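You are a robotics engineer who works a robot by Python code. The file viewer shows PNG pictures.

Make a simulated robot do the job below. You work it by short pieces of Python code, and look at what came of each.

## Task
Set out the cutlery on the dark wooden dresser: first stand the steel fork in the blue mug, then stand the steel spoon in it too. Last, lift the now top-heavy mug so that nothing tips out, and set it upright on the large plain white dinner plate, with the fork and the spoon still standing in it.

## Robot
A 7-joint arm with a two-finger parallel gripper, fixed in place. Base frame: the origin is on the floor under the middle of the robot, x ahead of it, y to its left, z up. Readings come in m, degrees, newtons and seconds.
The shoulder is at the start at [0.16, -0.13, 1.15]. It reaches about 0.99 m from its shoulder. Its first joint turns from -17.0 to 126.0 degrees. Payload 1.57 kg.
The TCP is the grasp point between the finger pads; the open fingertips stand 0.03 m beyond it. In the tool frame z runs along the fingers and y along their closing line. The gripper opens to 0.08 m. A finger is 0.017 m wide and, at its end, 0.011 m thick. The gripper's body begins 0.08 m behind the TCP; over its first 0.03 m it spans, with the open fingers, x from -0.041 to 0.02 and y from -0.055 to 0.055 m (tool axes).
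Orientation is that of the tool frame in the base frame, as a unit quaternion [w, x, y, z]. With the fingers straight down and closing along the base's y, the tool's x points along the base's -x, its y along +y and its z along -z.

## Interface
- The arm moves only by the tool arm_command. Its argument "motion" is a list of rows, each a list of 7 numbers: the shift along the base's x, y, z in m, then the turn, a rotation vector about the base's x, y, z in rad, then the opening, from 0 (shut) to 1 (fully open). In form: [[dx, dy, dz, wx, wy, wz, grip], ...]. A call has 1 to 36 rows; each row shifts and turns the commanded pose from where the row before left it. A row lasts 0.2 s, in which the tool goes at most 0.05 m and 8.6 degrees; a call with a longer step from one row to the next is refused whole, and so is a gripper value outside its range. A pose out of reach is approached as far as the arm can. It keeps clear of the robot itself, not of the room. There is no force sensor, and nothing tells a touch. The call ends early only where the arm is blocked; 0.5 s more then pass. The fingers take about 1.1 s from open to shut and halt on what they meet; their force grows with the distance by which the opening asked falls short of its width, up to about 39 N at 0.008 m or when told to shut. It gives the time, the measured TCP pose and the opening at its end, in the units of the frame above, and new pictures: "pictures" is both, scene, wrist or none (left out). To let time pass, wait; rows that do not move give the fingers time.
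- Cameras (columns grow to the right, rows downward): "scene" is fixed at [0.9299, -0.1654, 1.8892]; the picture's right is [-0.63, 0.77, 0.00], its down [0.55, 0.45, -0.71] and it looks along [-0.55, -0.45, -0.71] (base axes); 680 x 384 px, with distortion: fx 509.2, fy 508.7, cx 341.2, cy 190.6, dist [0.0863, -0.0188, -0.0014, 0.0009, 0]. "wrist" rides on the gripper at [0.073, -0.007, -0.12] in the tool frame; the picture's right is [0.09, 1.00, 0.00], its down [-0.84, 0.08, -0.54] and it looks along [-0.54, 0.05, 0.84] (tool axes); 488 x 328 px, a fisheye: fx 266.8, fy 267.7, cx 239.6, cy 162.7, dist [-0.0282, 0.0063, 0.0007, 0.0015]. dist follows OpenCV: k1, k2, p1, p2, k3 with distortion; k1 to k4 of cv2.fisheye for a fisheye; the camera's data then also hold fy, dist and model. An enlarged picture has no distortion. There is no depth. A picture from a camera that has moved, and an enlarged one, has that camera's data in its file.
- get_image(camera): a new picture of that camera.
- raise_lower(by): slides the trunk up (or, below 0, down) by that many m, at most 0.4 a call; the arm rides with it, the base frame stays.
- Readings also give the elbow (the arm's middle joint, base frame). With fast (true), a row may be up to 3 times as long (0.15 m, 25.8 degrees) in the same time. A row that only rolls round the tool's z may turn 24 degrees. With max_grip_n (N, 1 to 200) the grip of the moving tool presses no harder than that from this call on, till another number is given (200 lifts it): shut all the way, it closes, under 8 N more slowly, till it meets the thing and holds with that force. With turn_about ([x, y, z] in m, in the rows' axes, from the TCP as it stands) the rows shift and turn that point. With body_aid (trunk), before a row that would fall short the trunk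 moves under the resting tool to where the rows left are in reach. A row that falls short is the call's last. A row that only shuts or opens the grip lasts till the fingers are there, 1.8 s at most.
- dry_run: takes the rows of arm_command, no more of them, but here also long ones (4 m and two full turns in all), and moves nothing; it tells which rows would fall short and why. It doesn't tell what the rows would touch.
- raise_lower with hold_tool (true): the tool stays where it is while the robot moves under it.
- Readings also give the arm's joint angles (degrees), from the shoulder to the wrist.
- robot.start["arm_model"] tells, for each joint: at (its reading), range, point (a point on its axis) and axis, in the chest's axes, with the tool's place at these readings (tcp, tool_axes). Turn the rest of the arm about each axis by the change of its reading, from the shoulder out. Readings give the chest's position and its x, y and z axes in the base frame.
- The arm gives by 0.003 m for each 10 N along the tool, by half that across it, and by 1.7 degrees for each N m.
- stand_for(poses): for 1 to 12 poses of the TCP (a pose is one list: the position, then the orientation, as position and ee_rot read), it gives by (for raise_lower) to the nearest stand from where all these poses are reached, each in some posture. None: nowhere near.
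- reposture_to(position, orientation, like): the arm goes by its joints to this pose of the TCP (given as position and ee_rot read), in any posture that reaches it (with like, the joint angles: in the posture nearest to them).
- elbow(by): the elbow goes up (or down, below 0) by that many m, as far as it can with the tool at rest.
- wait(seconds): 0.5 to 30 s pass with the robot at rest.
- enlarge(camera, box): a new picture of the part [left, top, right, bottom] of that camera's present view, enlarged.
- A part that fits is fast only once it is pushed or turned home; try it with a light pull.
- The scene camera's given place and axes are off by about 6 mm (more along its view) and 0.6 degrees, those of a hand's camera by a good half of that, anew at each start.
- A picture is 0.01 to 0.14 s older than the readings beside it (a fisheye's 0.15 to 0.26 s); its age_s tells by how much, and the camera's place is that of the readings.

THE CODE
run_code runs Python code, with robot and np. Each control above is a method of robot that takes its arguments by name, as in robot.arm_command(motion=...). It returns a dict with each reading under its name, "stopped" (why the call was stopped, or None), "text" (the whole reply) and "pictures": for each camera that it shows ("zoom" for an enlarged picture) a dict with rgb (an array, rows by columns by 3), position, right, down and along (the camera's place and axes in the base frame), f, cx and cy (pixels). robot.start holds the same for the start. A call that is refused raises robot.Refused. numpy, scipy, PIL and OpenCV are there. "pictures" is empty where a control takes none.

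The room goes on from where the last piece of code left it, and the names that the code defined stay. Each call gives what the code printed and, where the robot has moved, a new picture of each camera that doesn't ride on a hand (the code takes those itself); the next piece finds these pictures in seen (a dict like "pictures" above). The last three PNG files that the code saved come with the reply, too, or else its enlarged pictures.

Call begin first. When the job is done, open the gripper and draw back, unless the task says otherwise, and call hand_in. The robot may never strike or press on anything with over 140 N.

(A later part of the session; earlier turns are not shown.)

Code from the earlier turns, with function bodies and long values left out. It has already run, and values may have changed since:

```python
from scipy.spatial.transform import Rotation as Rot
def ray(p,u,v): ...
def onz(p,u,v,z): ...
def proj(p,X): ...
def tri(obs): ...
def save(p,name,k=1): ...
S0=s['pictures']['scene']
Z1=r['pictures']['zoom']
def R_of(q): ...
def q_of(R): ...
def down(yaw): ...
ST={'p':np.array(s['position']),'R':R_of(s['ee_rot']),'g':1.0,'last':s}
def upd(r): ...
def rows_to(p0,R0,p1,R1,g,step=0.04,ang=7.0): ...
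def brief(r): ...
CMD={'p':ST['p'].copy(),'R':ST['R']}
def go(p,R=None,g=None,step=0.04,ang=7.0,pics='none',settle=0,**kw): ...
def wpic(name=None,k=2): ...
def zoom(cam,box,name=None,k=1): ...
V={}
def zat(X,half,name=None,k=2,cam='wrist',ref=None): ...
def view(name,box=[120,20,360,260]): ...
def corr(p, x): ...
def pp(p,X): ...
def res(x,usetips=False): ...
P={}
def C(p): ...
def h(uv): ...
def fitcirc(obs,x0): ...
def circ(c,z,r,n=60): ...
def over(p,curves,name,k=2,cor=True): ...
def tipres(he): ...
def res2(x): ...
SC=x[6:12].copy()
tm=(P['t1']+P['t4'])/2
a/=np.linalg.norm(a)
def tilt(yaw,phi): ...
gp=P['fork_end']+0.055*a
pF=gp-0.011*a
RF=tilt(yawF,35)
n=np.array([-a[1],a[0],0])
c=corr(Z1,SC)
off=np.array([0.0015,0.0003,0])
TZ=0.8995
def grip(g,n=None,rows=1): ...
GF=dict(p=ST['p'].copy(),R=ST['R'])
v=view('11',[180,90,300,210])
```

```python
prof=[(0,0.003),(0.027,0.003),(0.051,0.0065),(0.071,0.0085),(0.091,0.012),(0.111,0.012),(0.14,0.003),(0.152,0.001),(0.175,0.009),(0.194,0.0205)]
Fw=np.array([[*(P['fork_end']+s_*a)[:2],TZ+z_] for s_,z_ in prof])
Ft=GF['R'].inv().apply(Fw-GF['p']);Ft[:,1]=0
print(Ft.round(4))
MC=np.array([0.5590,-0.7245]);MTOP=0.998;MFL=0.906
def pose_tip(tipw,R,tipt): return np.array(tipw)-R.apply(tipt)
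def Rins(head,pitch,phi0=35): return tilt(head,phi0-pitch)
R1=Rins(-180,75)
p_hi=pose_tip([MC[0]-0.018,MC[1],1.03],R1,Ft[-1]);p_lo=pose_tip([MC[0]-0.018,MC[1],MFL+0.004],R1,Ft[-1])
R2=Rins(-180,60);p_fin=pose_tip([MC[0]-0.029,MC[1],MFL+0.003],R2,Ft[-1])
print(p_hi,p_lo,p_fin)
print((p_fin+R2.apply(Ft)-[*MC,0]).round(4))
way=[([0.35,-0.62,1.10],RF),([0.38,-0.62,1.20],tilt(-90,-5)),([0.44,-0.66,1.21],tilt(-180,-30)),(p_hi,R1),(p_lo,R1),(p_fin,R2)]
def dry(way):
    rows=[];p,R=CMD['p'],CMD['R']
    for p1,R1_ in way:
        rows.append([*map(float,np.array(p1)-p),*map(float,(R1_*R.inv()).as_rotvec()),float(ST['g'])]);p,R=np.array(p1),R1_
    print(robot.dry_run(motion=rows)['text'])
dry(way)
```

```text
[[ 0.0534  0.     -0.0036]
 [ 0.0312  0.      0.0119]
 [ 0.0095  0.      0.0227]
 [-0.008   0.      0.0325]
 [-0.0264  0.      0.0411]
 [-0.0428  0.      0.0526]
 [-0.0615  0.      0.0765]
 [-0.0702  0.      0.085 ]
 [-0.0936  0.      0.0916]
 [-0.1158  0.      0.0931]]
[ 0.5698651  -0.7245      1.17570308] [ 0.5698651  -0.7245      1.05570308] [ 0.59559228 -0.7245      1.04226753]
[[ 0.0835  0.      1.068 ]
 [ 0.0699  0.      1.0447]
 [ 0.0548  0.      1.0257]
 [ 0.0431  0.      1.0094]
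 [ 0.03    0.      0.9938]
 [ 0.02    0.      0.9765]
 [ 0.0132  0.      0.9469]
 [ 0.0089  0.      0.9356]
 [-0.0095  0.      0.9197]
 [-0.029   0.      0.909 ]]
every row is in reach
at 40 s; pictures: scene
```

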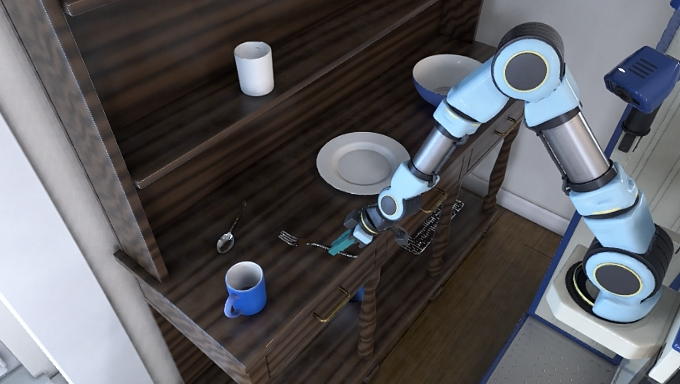

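```python
for p_,R_ in way[:4]:
    r=go(p_,R_,step=0.025,ang=5)
    if r['stopped']: break
v=view('12',[160,90,320,250])
Fnow=ST['p']+ST['R'].apply(Ft)
over(v['z'],[Fnow,circ(MC,MTOP,0.0355)],'v9.png')
Z=zat([*MC,1.03],60,cam='scene',ref=corr(S0,SC));over(Z,[Fnow,circ(MC,MTOP,0.0355)],'sz.png',cor=SC)
```

```text
t 42.2 p [0.3487, -0.6186, 1.1009] q [0.247, 0.529, 0.794, -0.17] w 0.0088 J [58.8, 14.0, -11.7, 125.7, 31.8, 6.7, -32.6] elb [0.2216, -0.2499, 1.5283] stopped None
  err mm [-1.3  1.4  0.9] deg [-0.09  0.5   0.  ]
t 44.7 p [0.3792, -0.6202, 1.2008] q [-0.033, 0.705, 0.708, 0.029] w 0.0088 J [41.8, 28.2, -36.8, 83.8, 17.8, 78.8, 9.5] elb [0.3087, -0.2916, 1.4913] stopped None
  err mm [-0.8 -0.2  0.8] deg [0.02 0.31 0.26]
t 48.9 p [0.4395, -0.6589, 1.2107] q [0.0, 0.966, 0.002, 0.259] w 0.0088 J [42.7, 31.3, -44.9, 85.6, 53.9, 75.1, 80.6] elb [0.3112, -0.3079, 1.4803] stopped None
  err mm [-0.5  1.1  0.7] deg [-0.06 -0.02  0.22]
t 50.6 p [0.5702, -0.7245, 1.1762] q [-0.003, 0.94, 0.005, 0.34] w 0.0088 J [48.2, 46.3, -35.0, 65.3, 66.7, 73.6, 87.2] elb [0.3495, -0.3782, 1.4063] stopped None
  err mm [0.3 0.  0.5] deg [0.13 0.23 0.66]
  settled err mm [0.2 0.3 0.7] [0.17 0.01 0.55]
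at 51 s; pictures: scene, v9.png, sz.png
```

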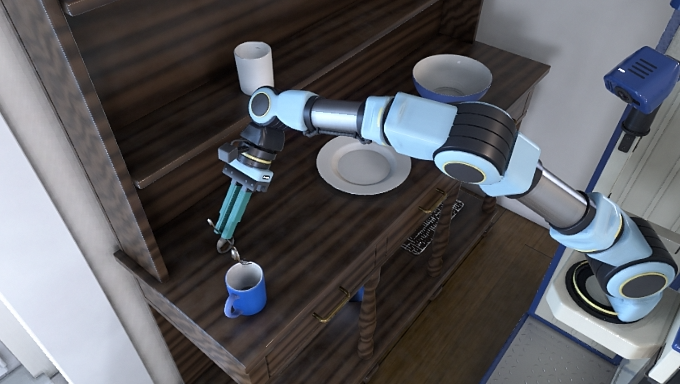

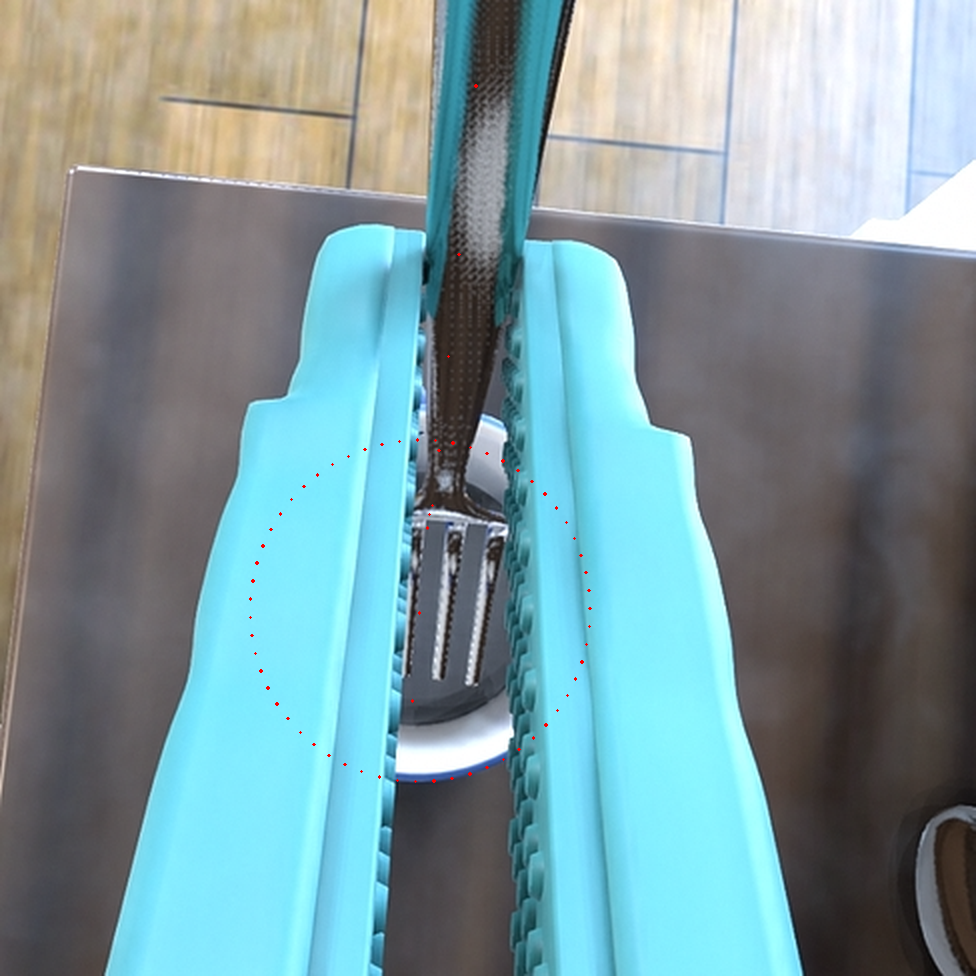

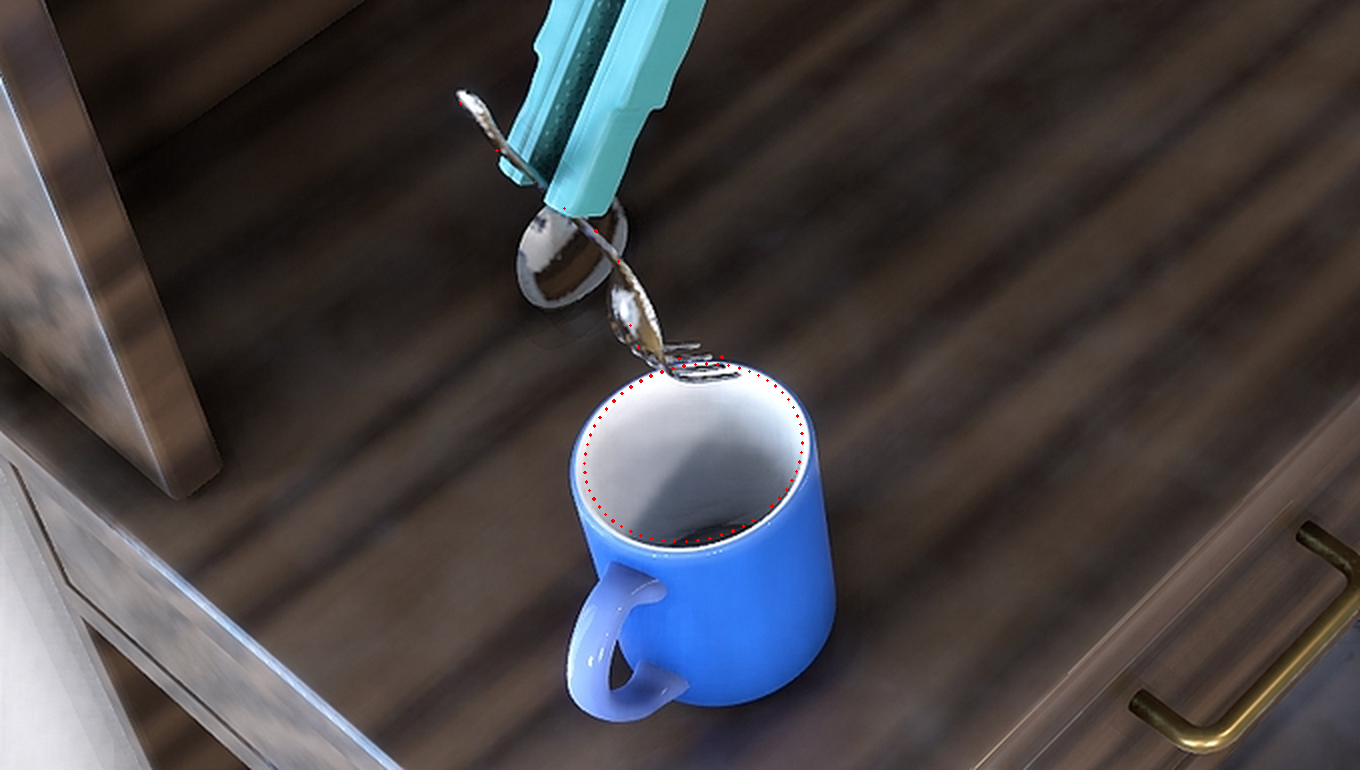

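```python
go(p_lo+[0.001,0,0.05],R1,step=0.012)
go(p_lo+[0.001,0,0.003],R1,step=0.008,settle=2)
def look(T,nm='12'):
    v=view(nm,[160,90,320,250])
    Fnow=ST['p']+ST['R'].apply(T);print('tip',(Fnow[-1]-[*MC,0]).round(4))
    over(v['z'],[Fnow,circ(MC,MTOP,0.0355)],'v9.png')
    Z=zat([*MC,1.0],50,cam='scene',ref=corr(S0,SC));over(Z,[Fnow,circ(MC,MTOP,0.0355)],'sz.png',cor=SC)
look(Ft)
```

```text
t 52.8 p [0.5724, -0.7244, 1.1072] q [-0.003, 0.94, 0.004, 0.342] w 0.0088 J [47.9, 49.7, -33.7, 70.7, 70.6, 68.6, 80.0] elb [0.3622, -0.391, 1.3846] stopped None
  err mm [1.5 0.1 1.5] deg [0.17 0.01 0.55]
t 54.6 p [0.571, -0.7244, 1.0594] q [-0.003, 0.94, 0.004, 0.341] w 0.0088 J [48.1, 52.8, -32.9, 73.1, 73.7, 65.9, 75.2] elb [0.3746, -0.3961, 1.3694] stopped None
  err mm [0.1 0.1 0.7] deg [0.17 0.12 0.55]
  settled err mm [0.2 0.1 0.9] [0.17 0.12 0.55]
tip [-1.71e-02  2.00e-04  9.14e-01]
at 55 s; pictures: scene, v9.png, sz.png
```

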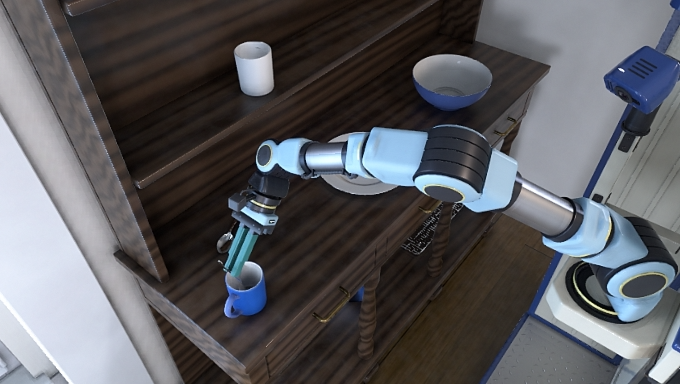

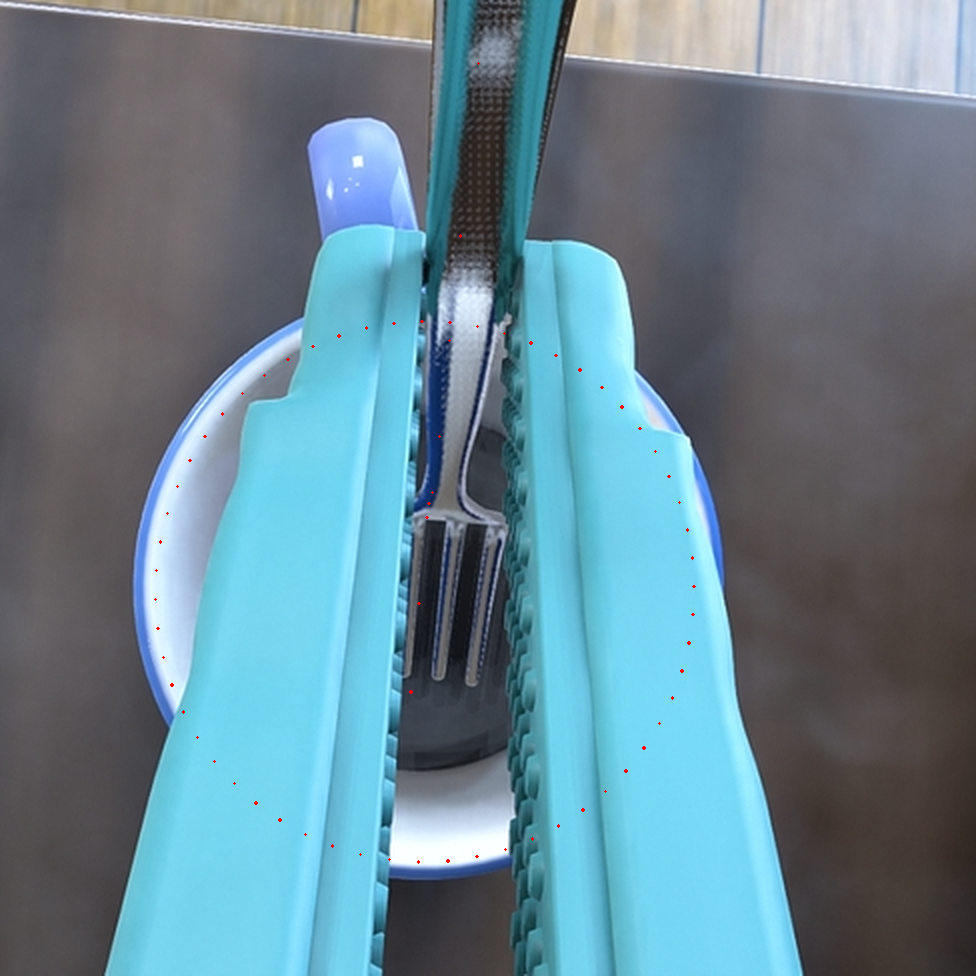

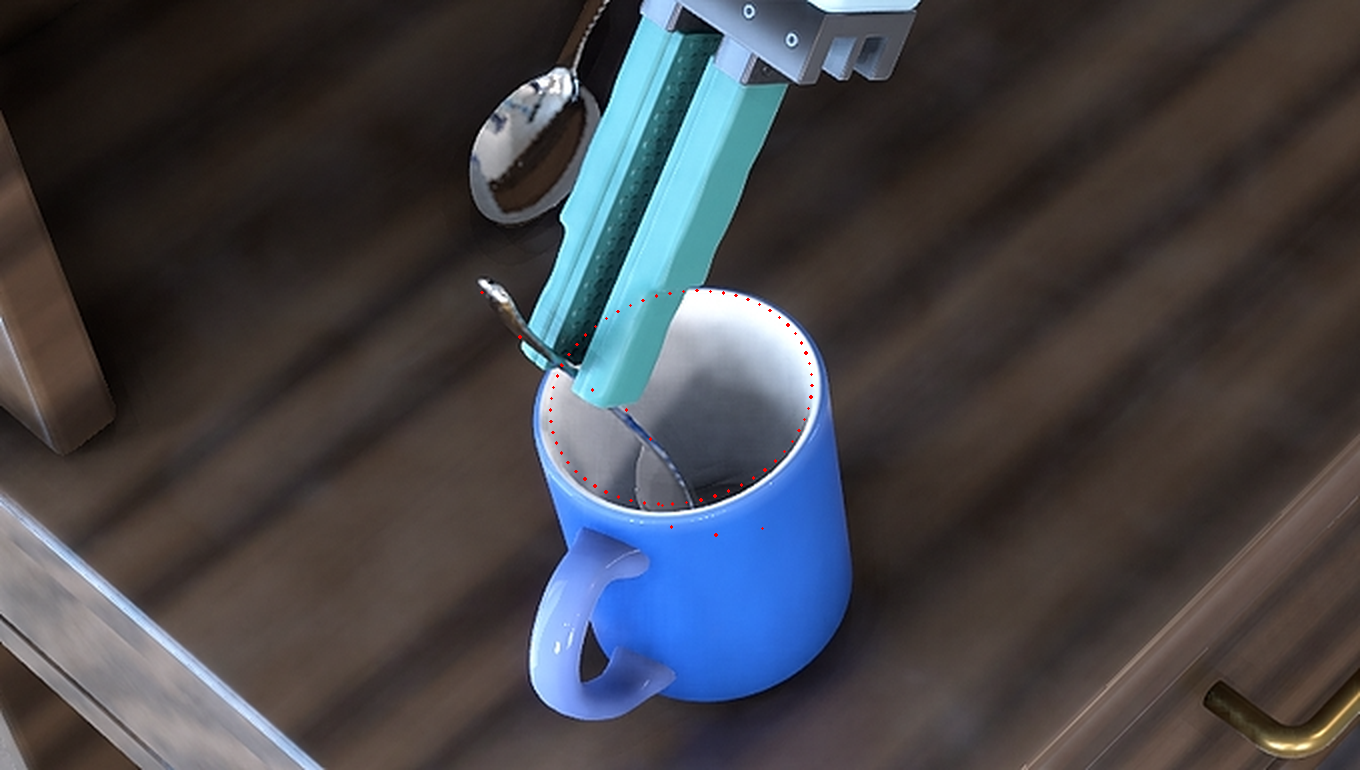

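```python
go(p_fin+[0.0015,0,-0.001],R2,step=0.005,ang=2.5,settle=2)
look(Ft)
```

```text
t 57.1 p [0.5958, -0.7248, 1.0403] q [-0.001, 0.976, 0.004, 0.217] w 0.0002 J [42.2, 58.3, -39.4, 62.1, 61.8, 67.7, 91.2] elb [0.4053, -0.3887, 1.3381] stopped None
  err mm [-1.3 -0.3 -1. ] deg [ 0.01 -0.07  0.47]
  settled err mm [-1.2 -0.2 -1.1] [ 0.01 -0.18  0.47]
tip [-2.830e-02 -7.000e-04  9.067e-01]
at 58 s; pictures: scene, v9.png, sz.png
```

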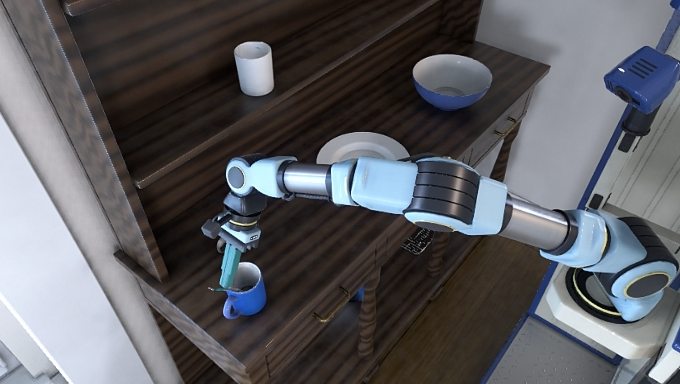

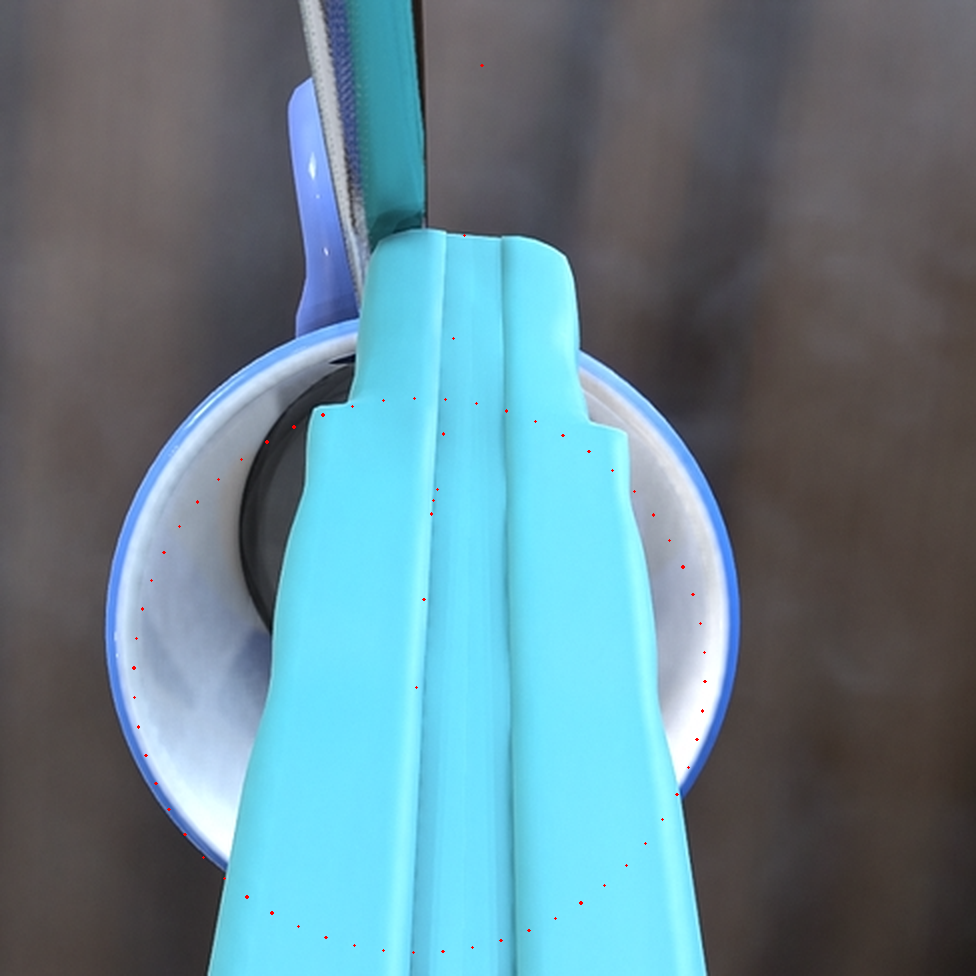

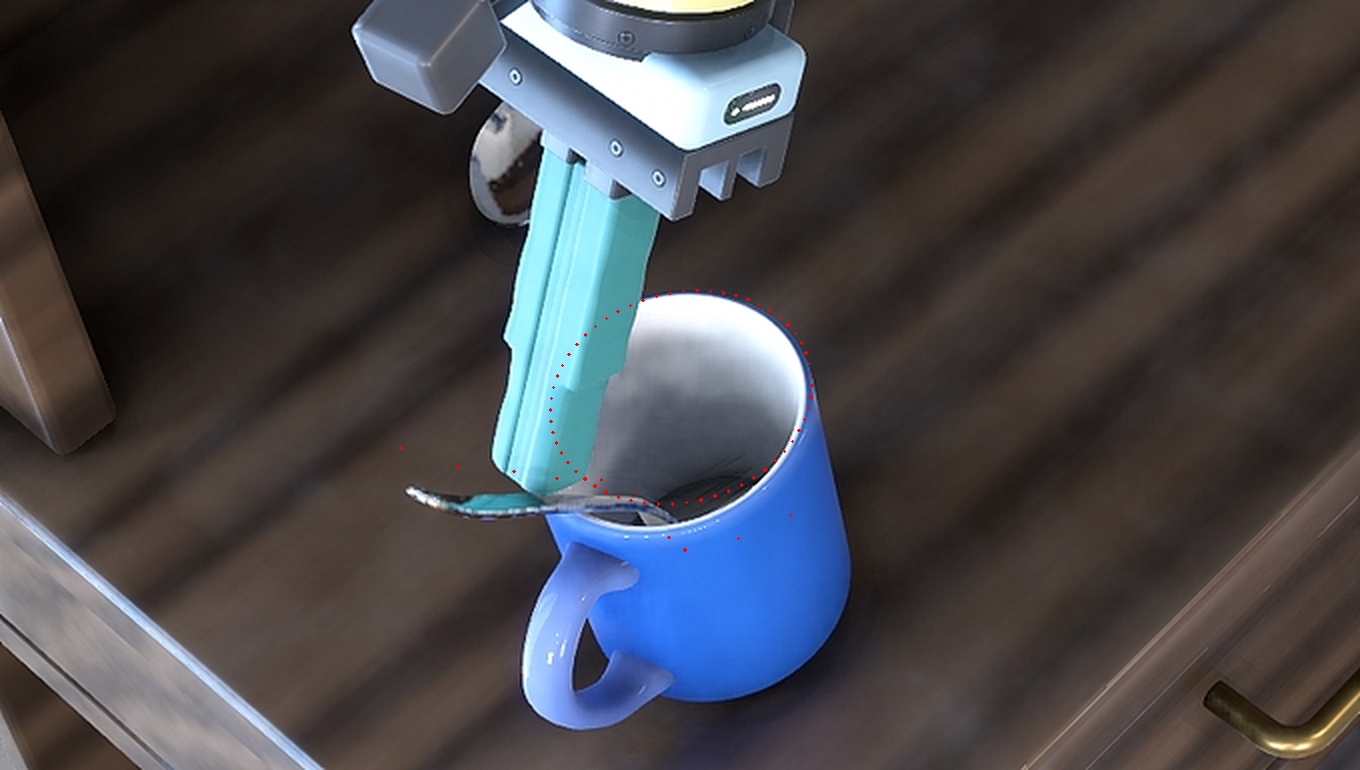

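```python
go(CMD['p']+[-0.004,0,0.016],step=0.0015,settle=2)
look(Ft)
```

```text
t 60.4 p [0.5928, -0.7257, 1.0577] q [-0.001, 0.976, 0.004, 0.217] w 0.0002 J [42.2, 57.1, -39.7, 61.8, 61.0, 68.9, 92.0] elb [0.4062, -0.3851, 1.3431] stopped None
  err mm [-0.3 -1.2  0.4] deg [ 0.01 -0.07  0.47]
  settled err mm [-0.3 -1.2  0.2] [ 0.01 -0.07  0.47]
tip [-0.0316 -0.0017  0.9242]
at 61 s; pictures: scene, v9.png, sz.png
```

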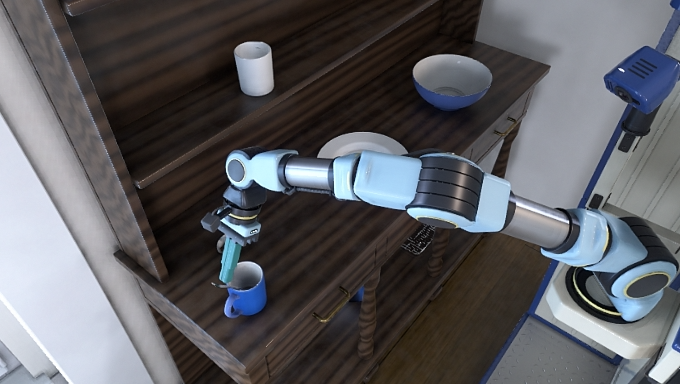

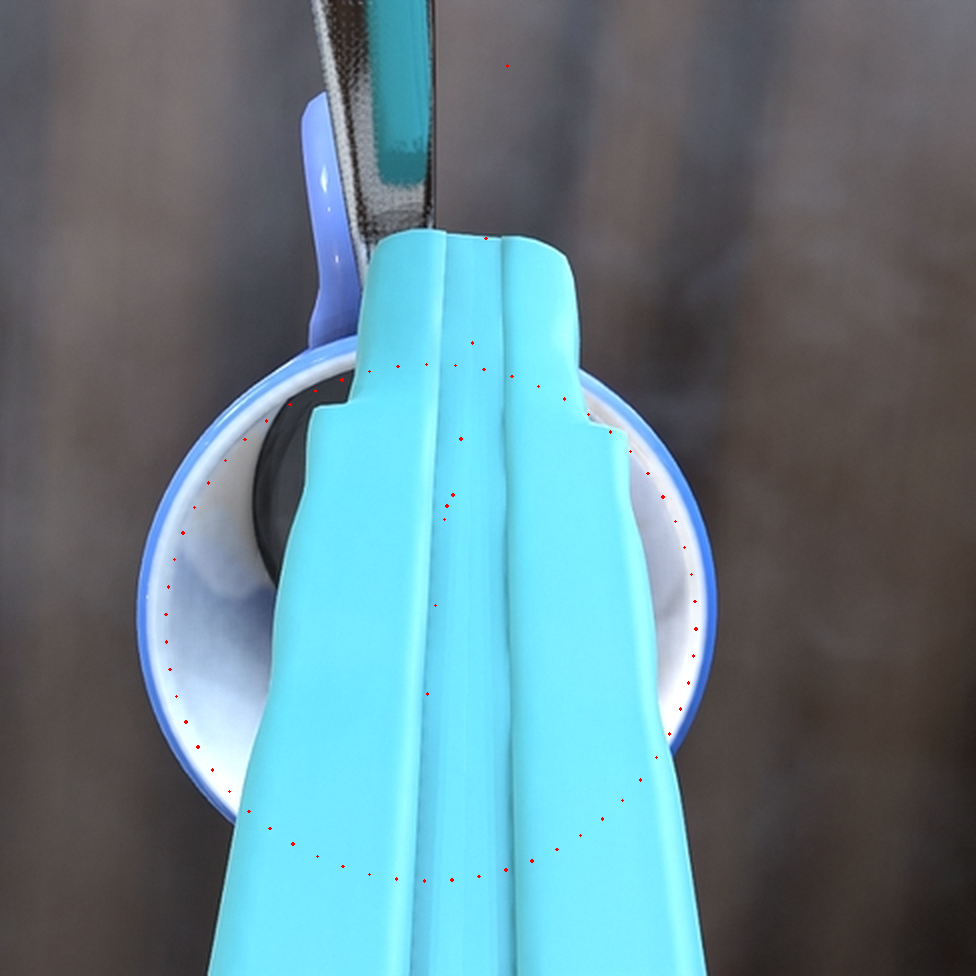

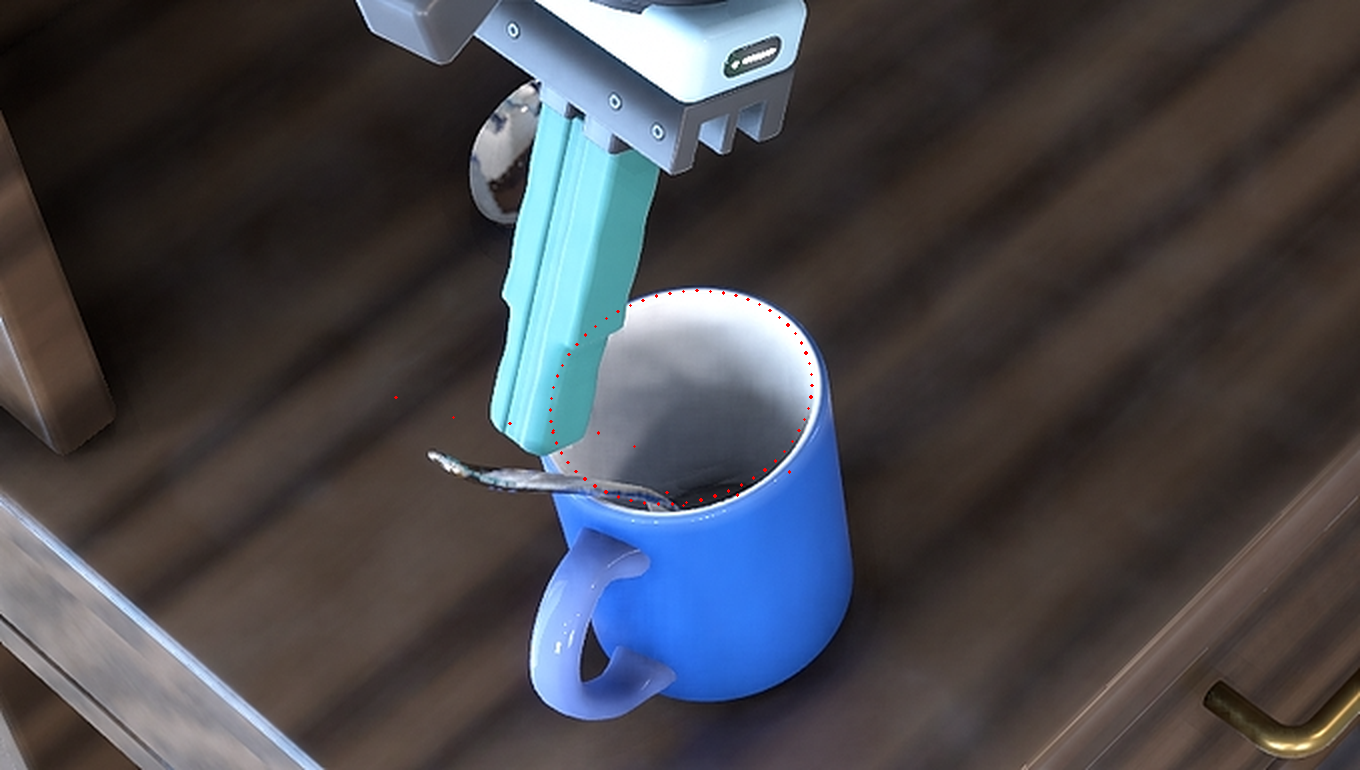

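```python
go(CMD['p']+[-0.03,0,0.06],step=0.012)
go([0.52,-0.725,1.15],down(-180),g=1.0,step=0.02,ang=5,settle=3)
v=view('13',[150,10,330,190]);save(v['z'],'v13.png',2)
Z=zat([*MC,1.0],50,cam='scene',ref=corr(S0,SC));over(Z,[circ(MC,MTOP,0.0355)],'sz.png',cor=SC);ZF=Z
go([0.555,-0.69,1.15],down(-95),step=0.02,ang=6)
v=view('14',[150,10,330,190]);save(v['z'],'v14.png',2)
```

```text
t 62.6 p [0.561, -0.7249, 1.1167] q [0.0, 0.976, 0.004, 0.217] w 0.0002 J [43.6, 51.8, -40.8, 62.4, 57.9, 73.4, 92.4] elb [0.3833, -0.3784, 1.3757] stopped None
  err mm [-2.1 -0.4 -0.6] deg [-0.1  -0.07  0.45]
t 64.2 p [0.5184, -0.7252, 1.1509] q [-0.003, 1.0, 0.003, -0.001] w 0.0797 J [41.7, 57.8, -51.7, 44.7, 41.6, 90.9, 104.4] elb [0.4043, -0.3889, 1.3476] stopped None
  err mm [-1.6 -0.2  0.9] deg [0.34 0.11 0.34]
  settled err mm [-1.3 -0.2  0.9] [0.34 0.11 0.34]
t 68.2 p [0.5534, -0.6922, 1.1483] q [-0.002, 0.735, 0.678, -0.003] w 0.0797 J [39.8, 52.3, -38.3, 50.2, 29.1, 85.3, 26.3] elb [0.4054, -0.3619, 1.3716] stopped None
  err mm [-1.6 -2.2 -1.7] deg [-0.06  0.41  0.38]
  settled err mm [-1.6 -2.3 -1.5] [0.01 0.32 0.22]
at 69 s; pictures: scene, v13.png, sz.png, v14.png
```

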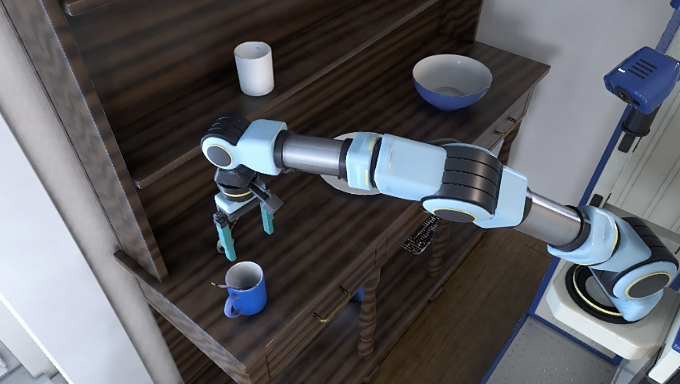

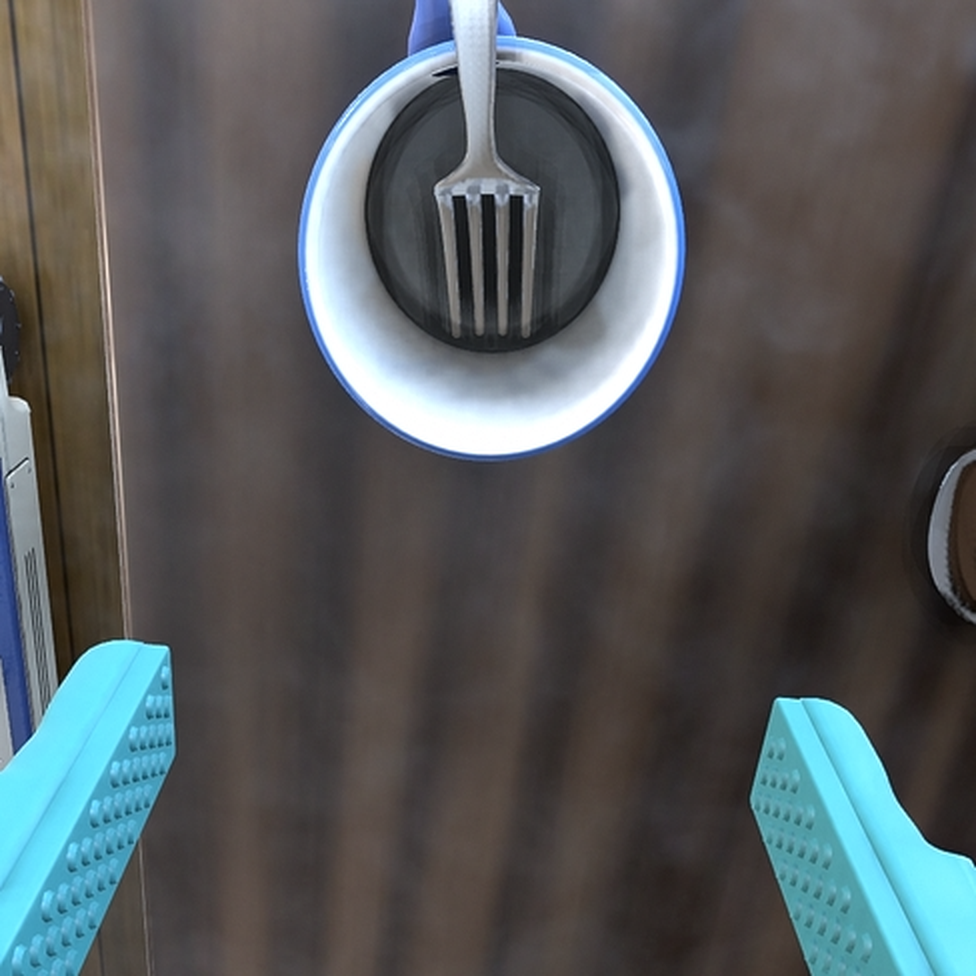

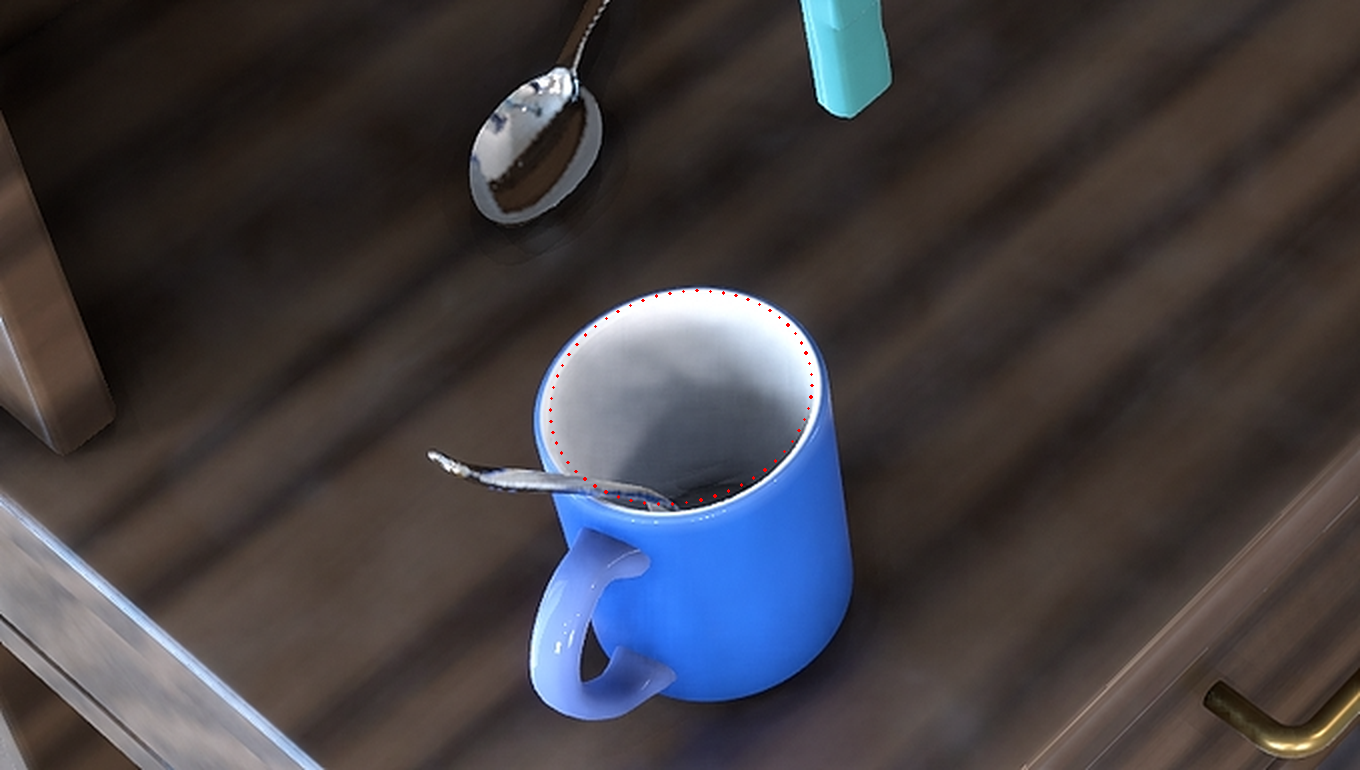

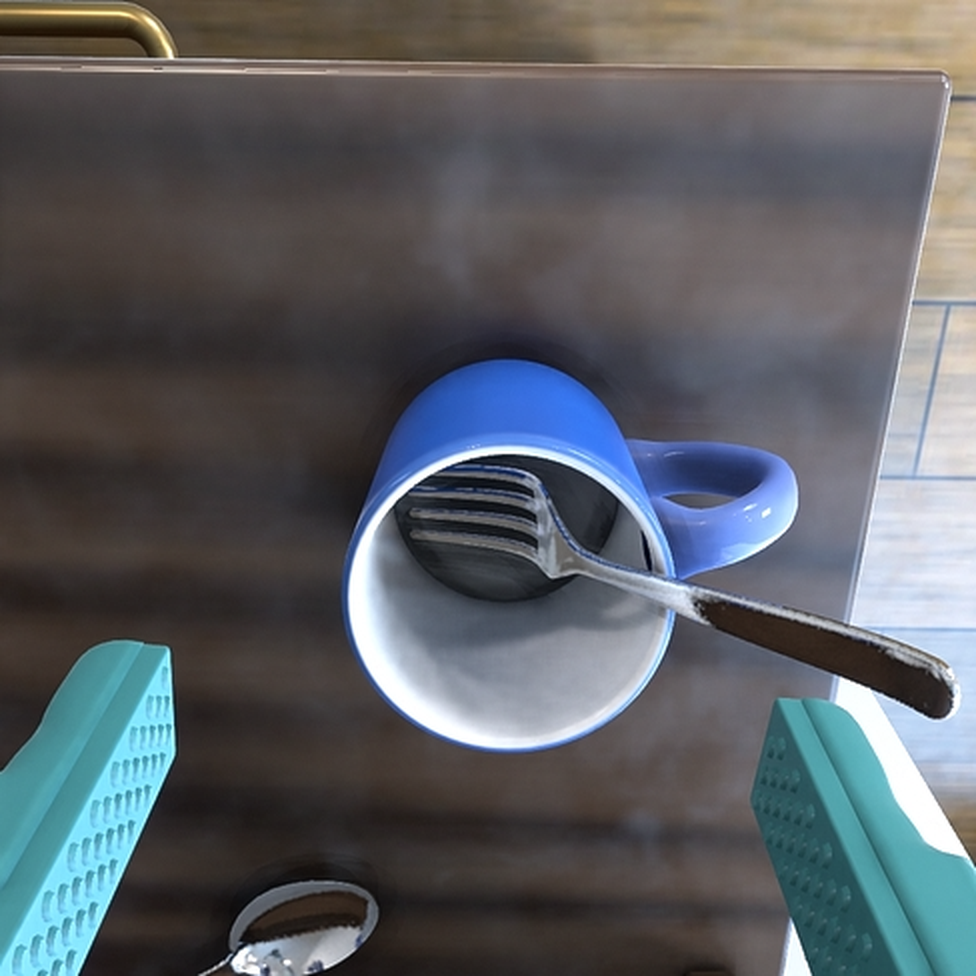

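```python
A,B=C(V['13']['z']),C(V['14']['z'])
for nm,ua,ub in [('t4',(526,337),(409,535)),('t3',(503,335),(410,512)),('root',(516,195),(536,548))]:
    X,e=tri([(A,*h(ua)),(B,*h(ub))]);print(nm,(X-[*MC,0]).round(4),np.round(e,4))
X,e=tri([(B,*h((956,697))),(corr(ZF,SC),*h((430,456)))]);print('end',(X-[*MC,0]).round(4),e)
rim2={'13':[(299,255),(490,461),(686,245),(500,36),(350,405),(640,390),(355,100),(630,105)],'14':[(342,590),(510,753),(677,600),(510,443),(390,710),(630,708)]}
obs=[(C(V[n]['z']),h(uv)) for n,l in rim2.items() for uv in l]
xm2,f=fitcirc(obs,[0.56,-0.73,1.0,0.04]);print(xm2.round(4),(f*1000).round(1))
bot2={'13':[(365,215),(493,352),(621,210),(510,70),(400,305),(585,305)],'14':[(396,510),(510,600),(618,505),(430,570),(600,553)]}
obs=[(C(V[n]['z']),h(uv)) for n,l in bot2.items() for uv in l]
xb2,f=fitcirc(obs,[0.56,-0.73,0.91,0.035]);print(xb2.round(4),(f*1000).round(1))
```

```text
t4 [-0.0281 -0.011   0.91  ] [0.0002 0.0002]
t3 [-0.0281 -0.0044  0.9089] [0.0002 0.0002]
root [ 0.0091 -0.0039  0.9414] [0.0001 0.0001]
end [0.0817 0.0112 1.0687] [0.0016648217979017231, 0.001664821797901593]
[ 0.5595 -0.7235  0.9996  0.0391] [-0.4 -0.   0.5  0.1  1.5  1.  -0.4 -0.3 -0.6 -1.2  0.6 -0.6 -0.6  0.4]
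[ 0.5599 -0.7232  0.908   0.0338] [ 0.3  0.4  0.5 -0.5 -0.1 -0.1 -0.3 -0.2 -0.1 -0.4  0.4]
at 69 s; pictures: none, as the robot has not moved
```

```python
MC=np.array([0.5597,-0.7236]);MFL=0.908;MTOP=0.999
b=P['spoon_tip']-P['spoon_end'];b[2]=0;LS=np.linalg.norm(b);b/=LS;yawS=np.degrees(np.arctan2(b[1],b[0]));print(LS,yawS)
RS1=tilt(yawS-180,35)
gs=P['spoon_end']+0.088*b
pS=gs+0.011*b;pS[2]=TZ+0.031
print(pS)
way=[([0.40,-0.70,1.15],down(-130)),([0.32,-0.76,1.06],RS1),([0.33,-0.82,0.99],RS1),([0.36,-0.915,0.975],RS1),(pS+[0,0,0.035],RS1),(pS,RS1)]
dry(way)
RS1b=tilt(-190,35)
dry(way+[(pS+[0,0,0.025],RS1),([0.33,-0.85,0.96],RS1),([0.31,-0.72,0.96],RS1b),([0.31,-0.72,0.931],RS1b)])
```

```text
0.1888775901955406 28.66731784375827
[ 0.43603528 -0.91420528  0.9305    ]
would fall short: row 4, 5, 6 (row 4: the arm is stretched; short by 0.025 m and 0.0 degrees; no clear posture reaches the last pose from here; with body_aid the robot looks for a place from which the rows are in reach)
would fall short: row 4, 5, 6, 7, 8 (row 4: the arm is stretched; short by 0.025 m and 0.0 degrees; another posture of the arm reaches the last pose; with body_aid the robot looks for a place from which the rows are in reach)
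at 69 s; pictures: scene
```

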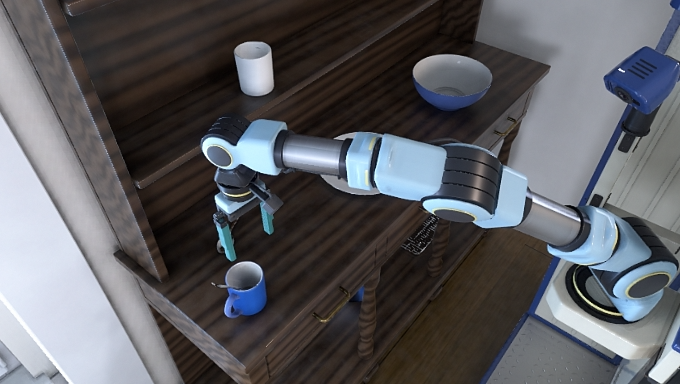

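```python
m=np.array([b[1],-b[0],0]) # horizontal, away from robot
c=C(V['4']['z'])
for uv,hw in [((280,688),.004),((330,666),.006),((400,650),.0055),((480,633),.004),((540,618),.003),((566,607),.003)]:
    o,d=ray(c,*h(uv));t=(-hw-(o-P['spoon_end'])@m)/(d@m);X=o+t*d;print(uv,round((X-P['spoon_end'])@b,4),(X[2]-TZ).round(4))
RS1=Rot.from_rotvec(-b*np.radians(23))*down(yawS)
print(RS1.as_matrix().round(3),m)
zt=RS1.as_matrix()[:,2]
gs=P['spoon_end']+0.105*b;gs[2]=TZ+0.012
pS=gs-zt*0.024
print(pS,'tip',pS+zt*.03)
way=[([0.42,-0.70,1.15],down(-60)),([0.38,-0.72,1.10],RS1),([0.38,-0.80,1.0],RS1),(pS-zt*0.05+[0,0.0,-0.01],RS1),(pS,RS1)]
dry(way)
```

```text
(280, 688) 0.0045 0.0012
(330, 666) 0.0285 0.0015
(400, 650) 0.0594 0.0069
(480, 633) 0.092 0.012
(540, 618) 0.1152 0.0143
(566, 607) 0.1253 0.0131
[[-0.877 -0.442  0.187]
 [-0.48   0.808 -0.343]
 [ 0.    -0.391 -0.921]] [ 0.47972309 -0.87741995  0.        ]
[ 0.43680117 -0.9030989   0.93359212] tip [ 0.44242445 -0.91338396  0.90597697]
every row is in reach
at 69 s; pictures: scene
```

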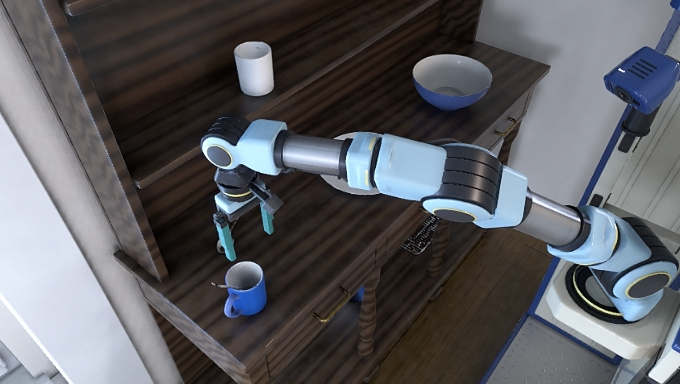

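```python
for p_,R_ in way[:3]:
    r=go(p_,R_,g=0.25,step=0.03,ang=7)
    if r['stopped']: break
go(pS-zt*0.05+[0,0,-0.015],RS1,step=0.015)
sprof=[(0,0.001),(0.028,0.002),(0.059,0.007),(0.092,0.012),(0.115,0.0143),(0.127,0.0135),(0.14,0.005),(0.155,0.001),(0.172,0.004),(0.189,0.0128)]
Sw=np.array([[*(P['spoon_end']+s_*b)[:2],TZ+z_] for s_,z_ in sprof])
v=view('15',[160,50,320,210]);over(v['z'],[Sw],'v9.png')
Z=zoom('scene',[170,120,330,260],'sz.png',2)
```

```text
t 70.6 p [0.4189, -0.7002, 1.1484] q [0.0, 0.498, 0.867, -0.002] w 0.0317 J [46.4, 40.7, -34.2, 71.0, 22.1, 74.5, -20.1] elb [0.341, -0.3527, 1.4327] stopped None
  err mm [-1.1 -0.2 -1.6] deg [-0.2   0.11  0.25]
t 73.6 p [0.379, -0.7212, 1.1016] q [0.046, -0.245, 0.949, -0.194] w 0.0197 J [64.6, 29.0, -8.6, 96.6, 14.5, 32.6, -110.9] elb [0.2547, -0.3387, 1.4829] stopped None
  err mm [-1.  -1.2  1.6] deg [-0.21  0.39  0.19]
t 75.1 p [0.3784, -0.8009, 1.0001] q [0.047, -0.243, 0.949, -0.194] w 0.0197 J [70.4, 46.0, -4.8, 83.1, 16.0, 29.2, -114.2] elb [0.2624, -0.4278, 1.4008] stopped None
  err mm [-1.6 -0.9  0.1] deg [-0.17  0.24 -0.  ]
t 76.9 p [0.4261, -0.8869, 0.9667] q [0.047, -0.243, 0.949, -0.194] w 0.0197 J [68.5, 63.4, -7.6, 52.7, 15.2, 42.1, -108.6] elb [0.2942, -0.4837, 1.2927] stopped None
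  err mm [-1.3 -0.9  2.1] deg [-0.17  0.24 -0.  ]
  settled err mm [-1.7 -0.7  1.8] [-0.17  0.24 -0.  ]
at 77 s; pictures: scene, v9.png, sz.png
```

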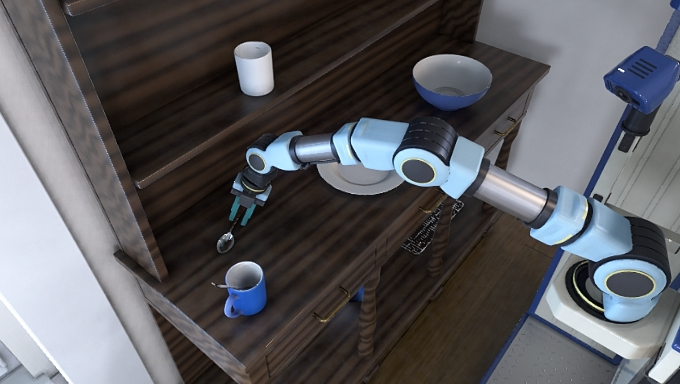

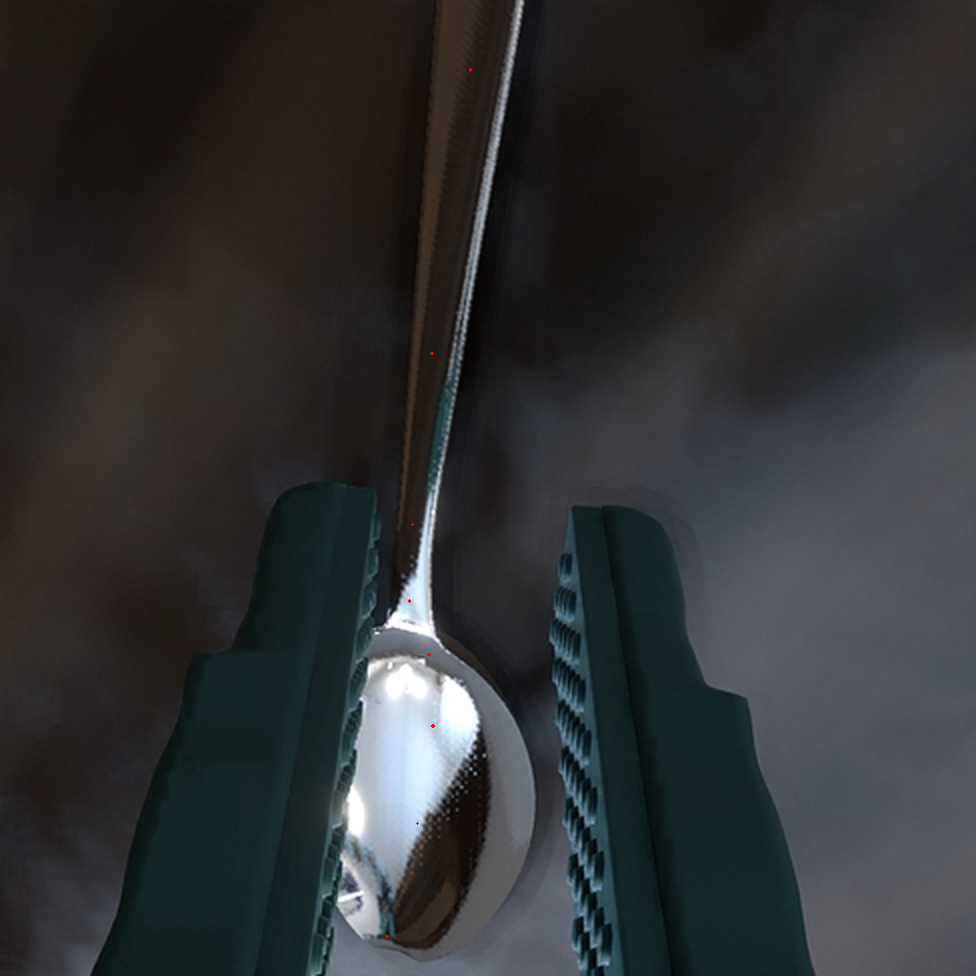

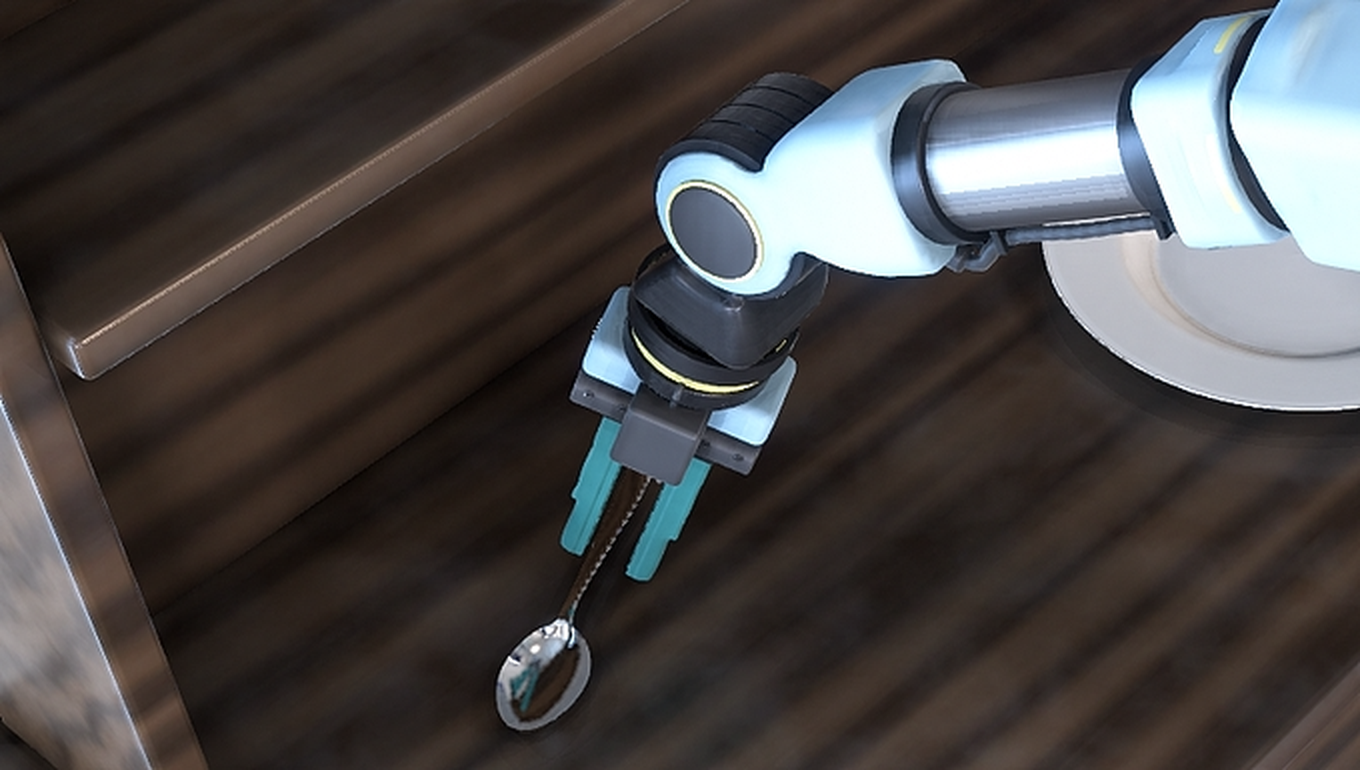

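```python
pS=pS-0.003*b+np.array([0.001,0.0003,0])
go(pS-zt*0.018,RS1,g=0.18,step=0.008,settle=2)
go(pS-zt*0.002,RS1,step=0.004,settle=2)
v=view('15',[180,90,300,210]);over(v['z'],[Sw],'v9.png')
Z=zat(gs,25,'sz.png',2,cam='scene',ref=corr(S0,SC))
print('tip centre',ST['p']+ST['R'].apply([0,0,.03]))
```

```text
t 78.5 p [0.4312, -0.8998, 0.9507] q [0.048, -0.247, 0.948, -0.193] w 0.0141 J [68.9, 67.4, -7.4, 47.0, 14.9, 43.8, -108.4] elb [0.2926, -0.4906, 1.2664] stopped None
  err mm [-0.6 -1.7  0.5] deg [-0.08  0.24  0.49]
t 79.8 p [0.4344, -0.9062, 0.9344] q [0.048, -0.247, 0.948, -0.193] w 0.0141 J [69.1, 70.0, -7.3, 43.8, 14.8, 44.2, -108.0] elb [0.296, -0.5016, 1.2522] stopped None
  err mm [-0.4 -2.6 -1. ] deg [-0.08  0.24  0.49]
  settled err mm [-0.4 -2.5 -0.8] [-0.08  0.24  0.49]
tip centre [ 0.43999461 -0.91637402  0.90697492]
at 80 s; pictures: scene, v9.png, sz.png
```

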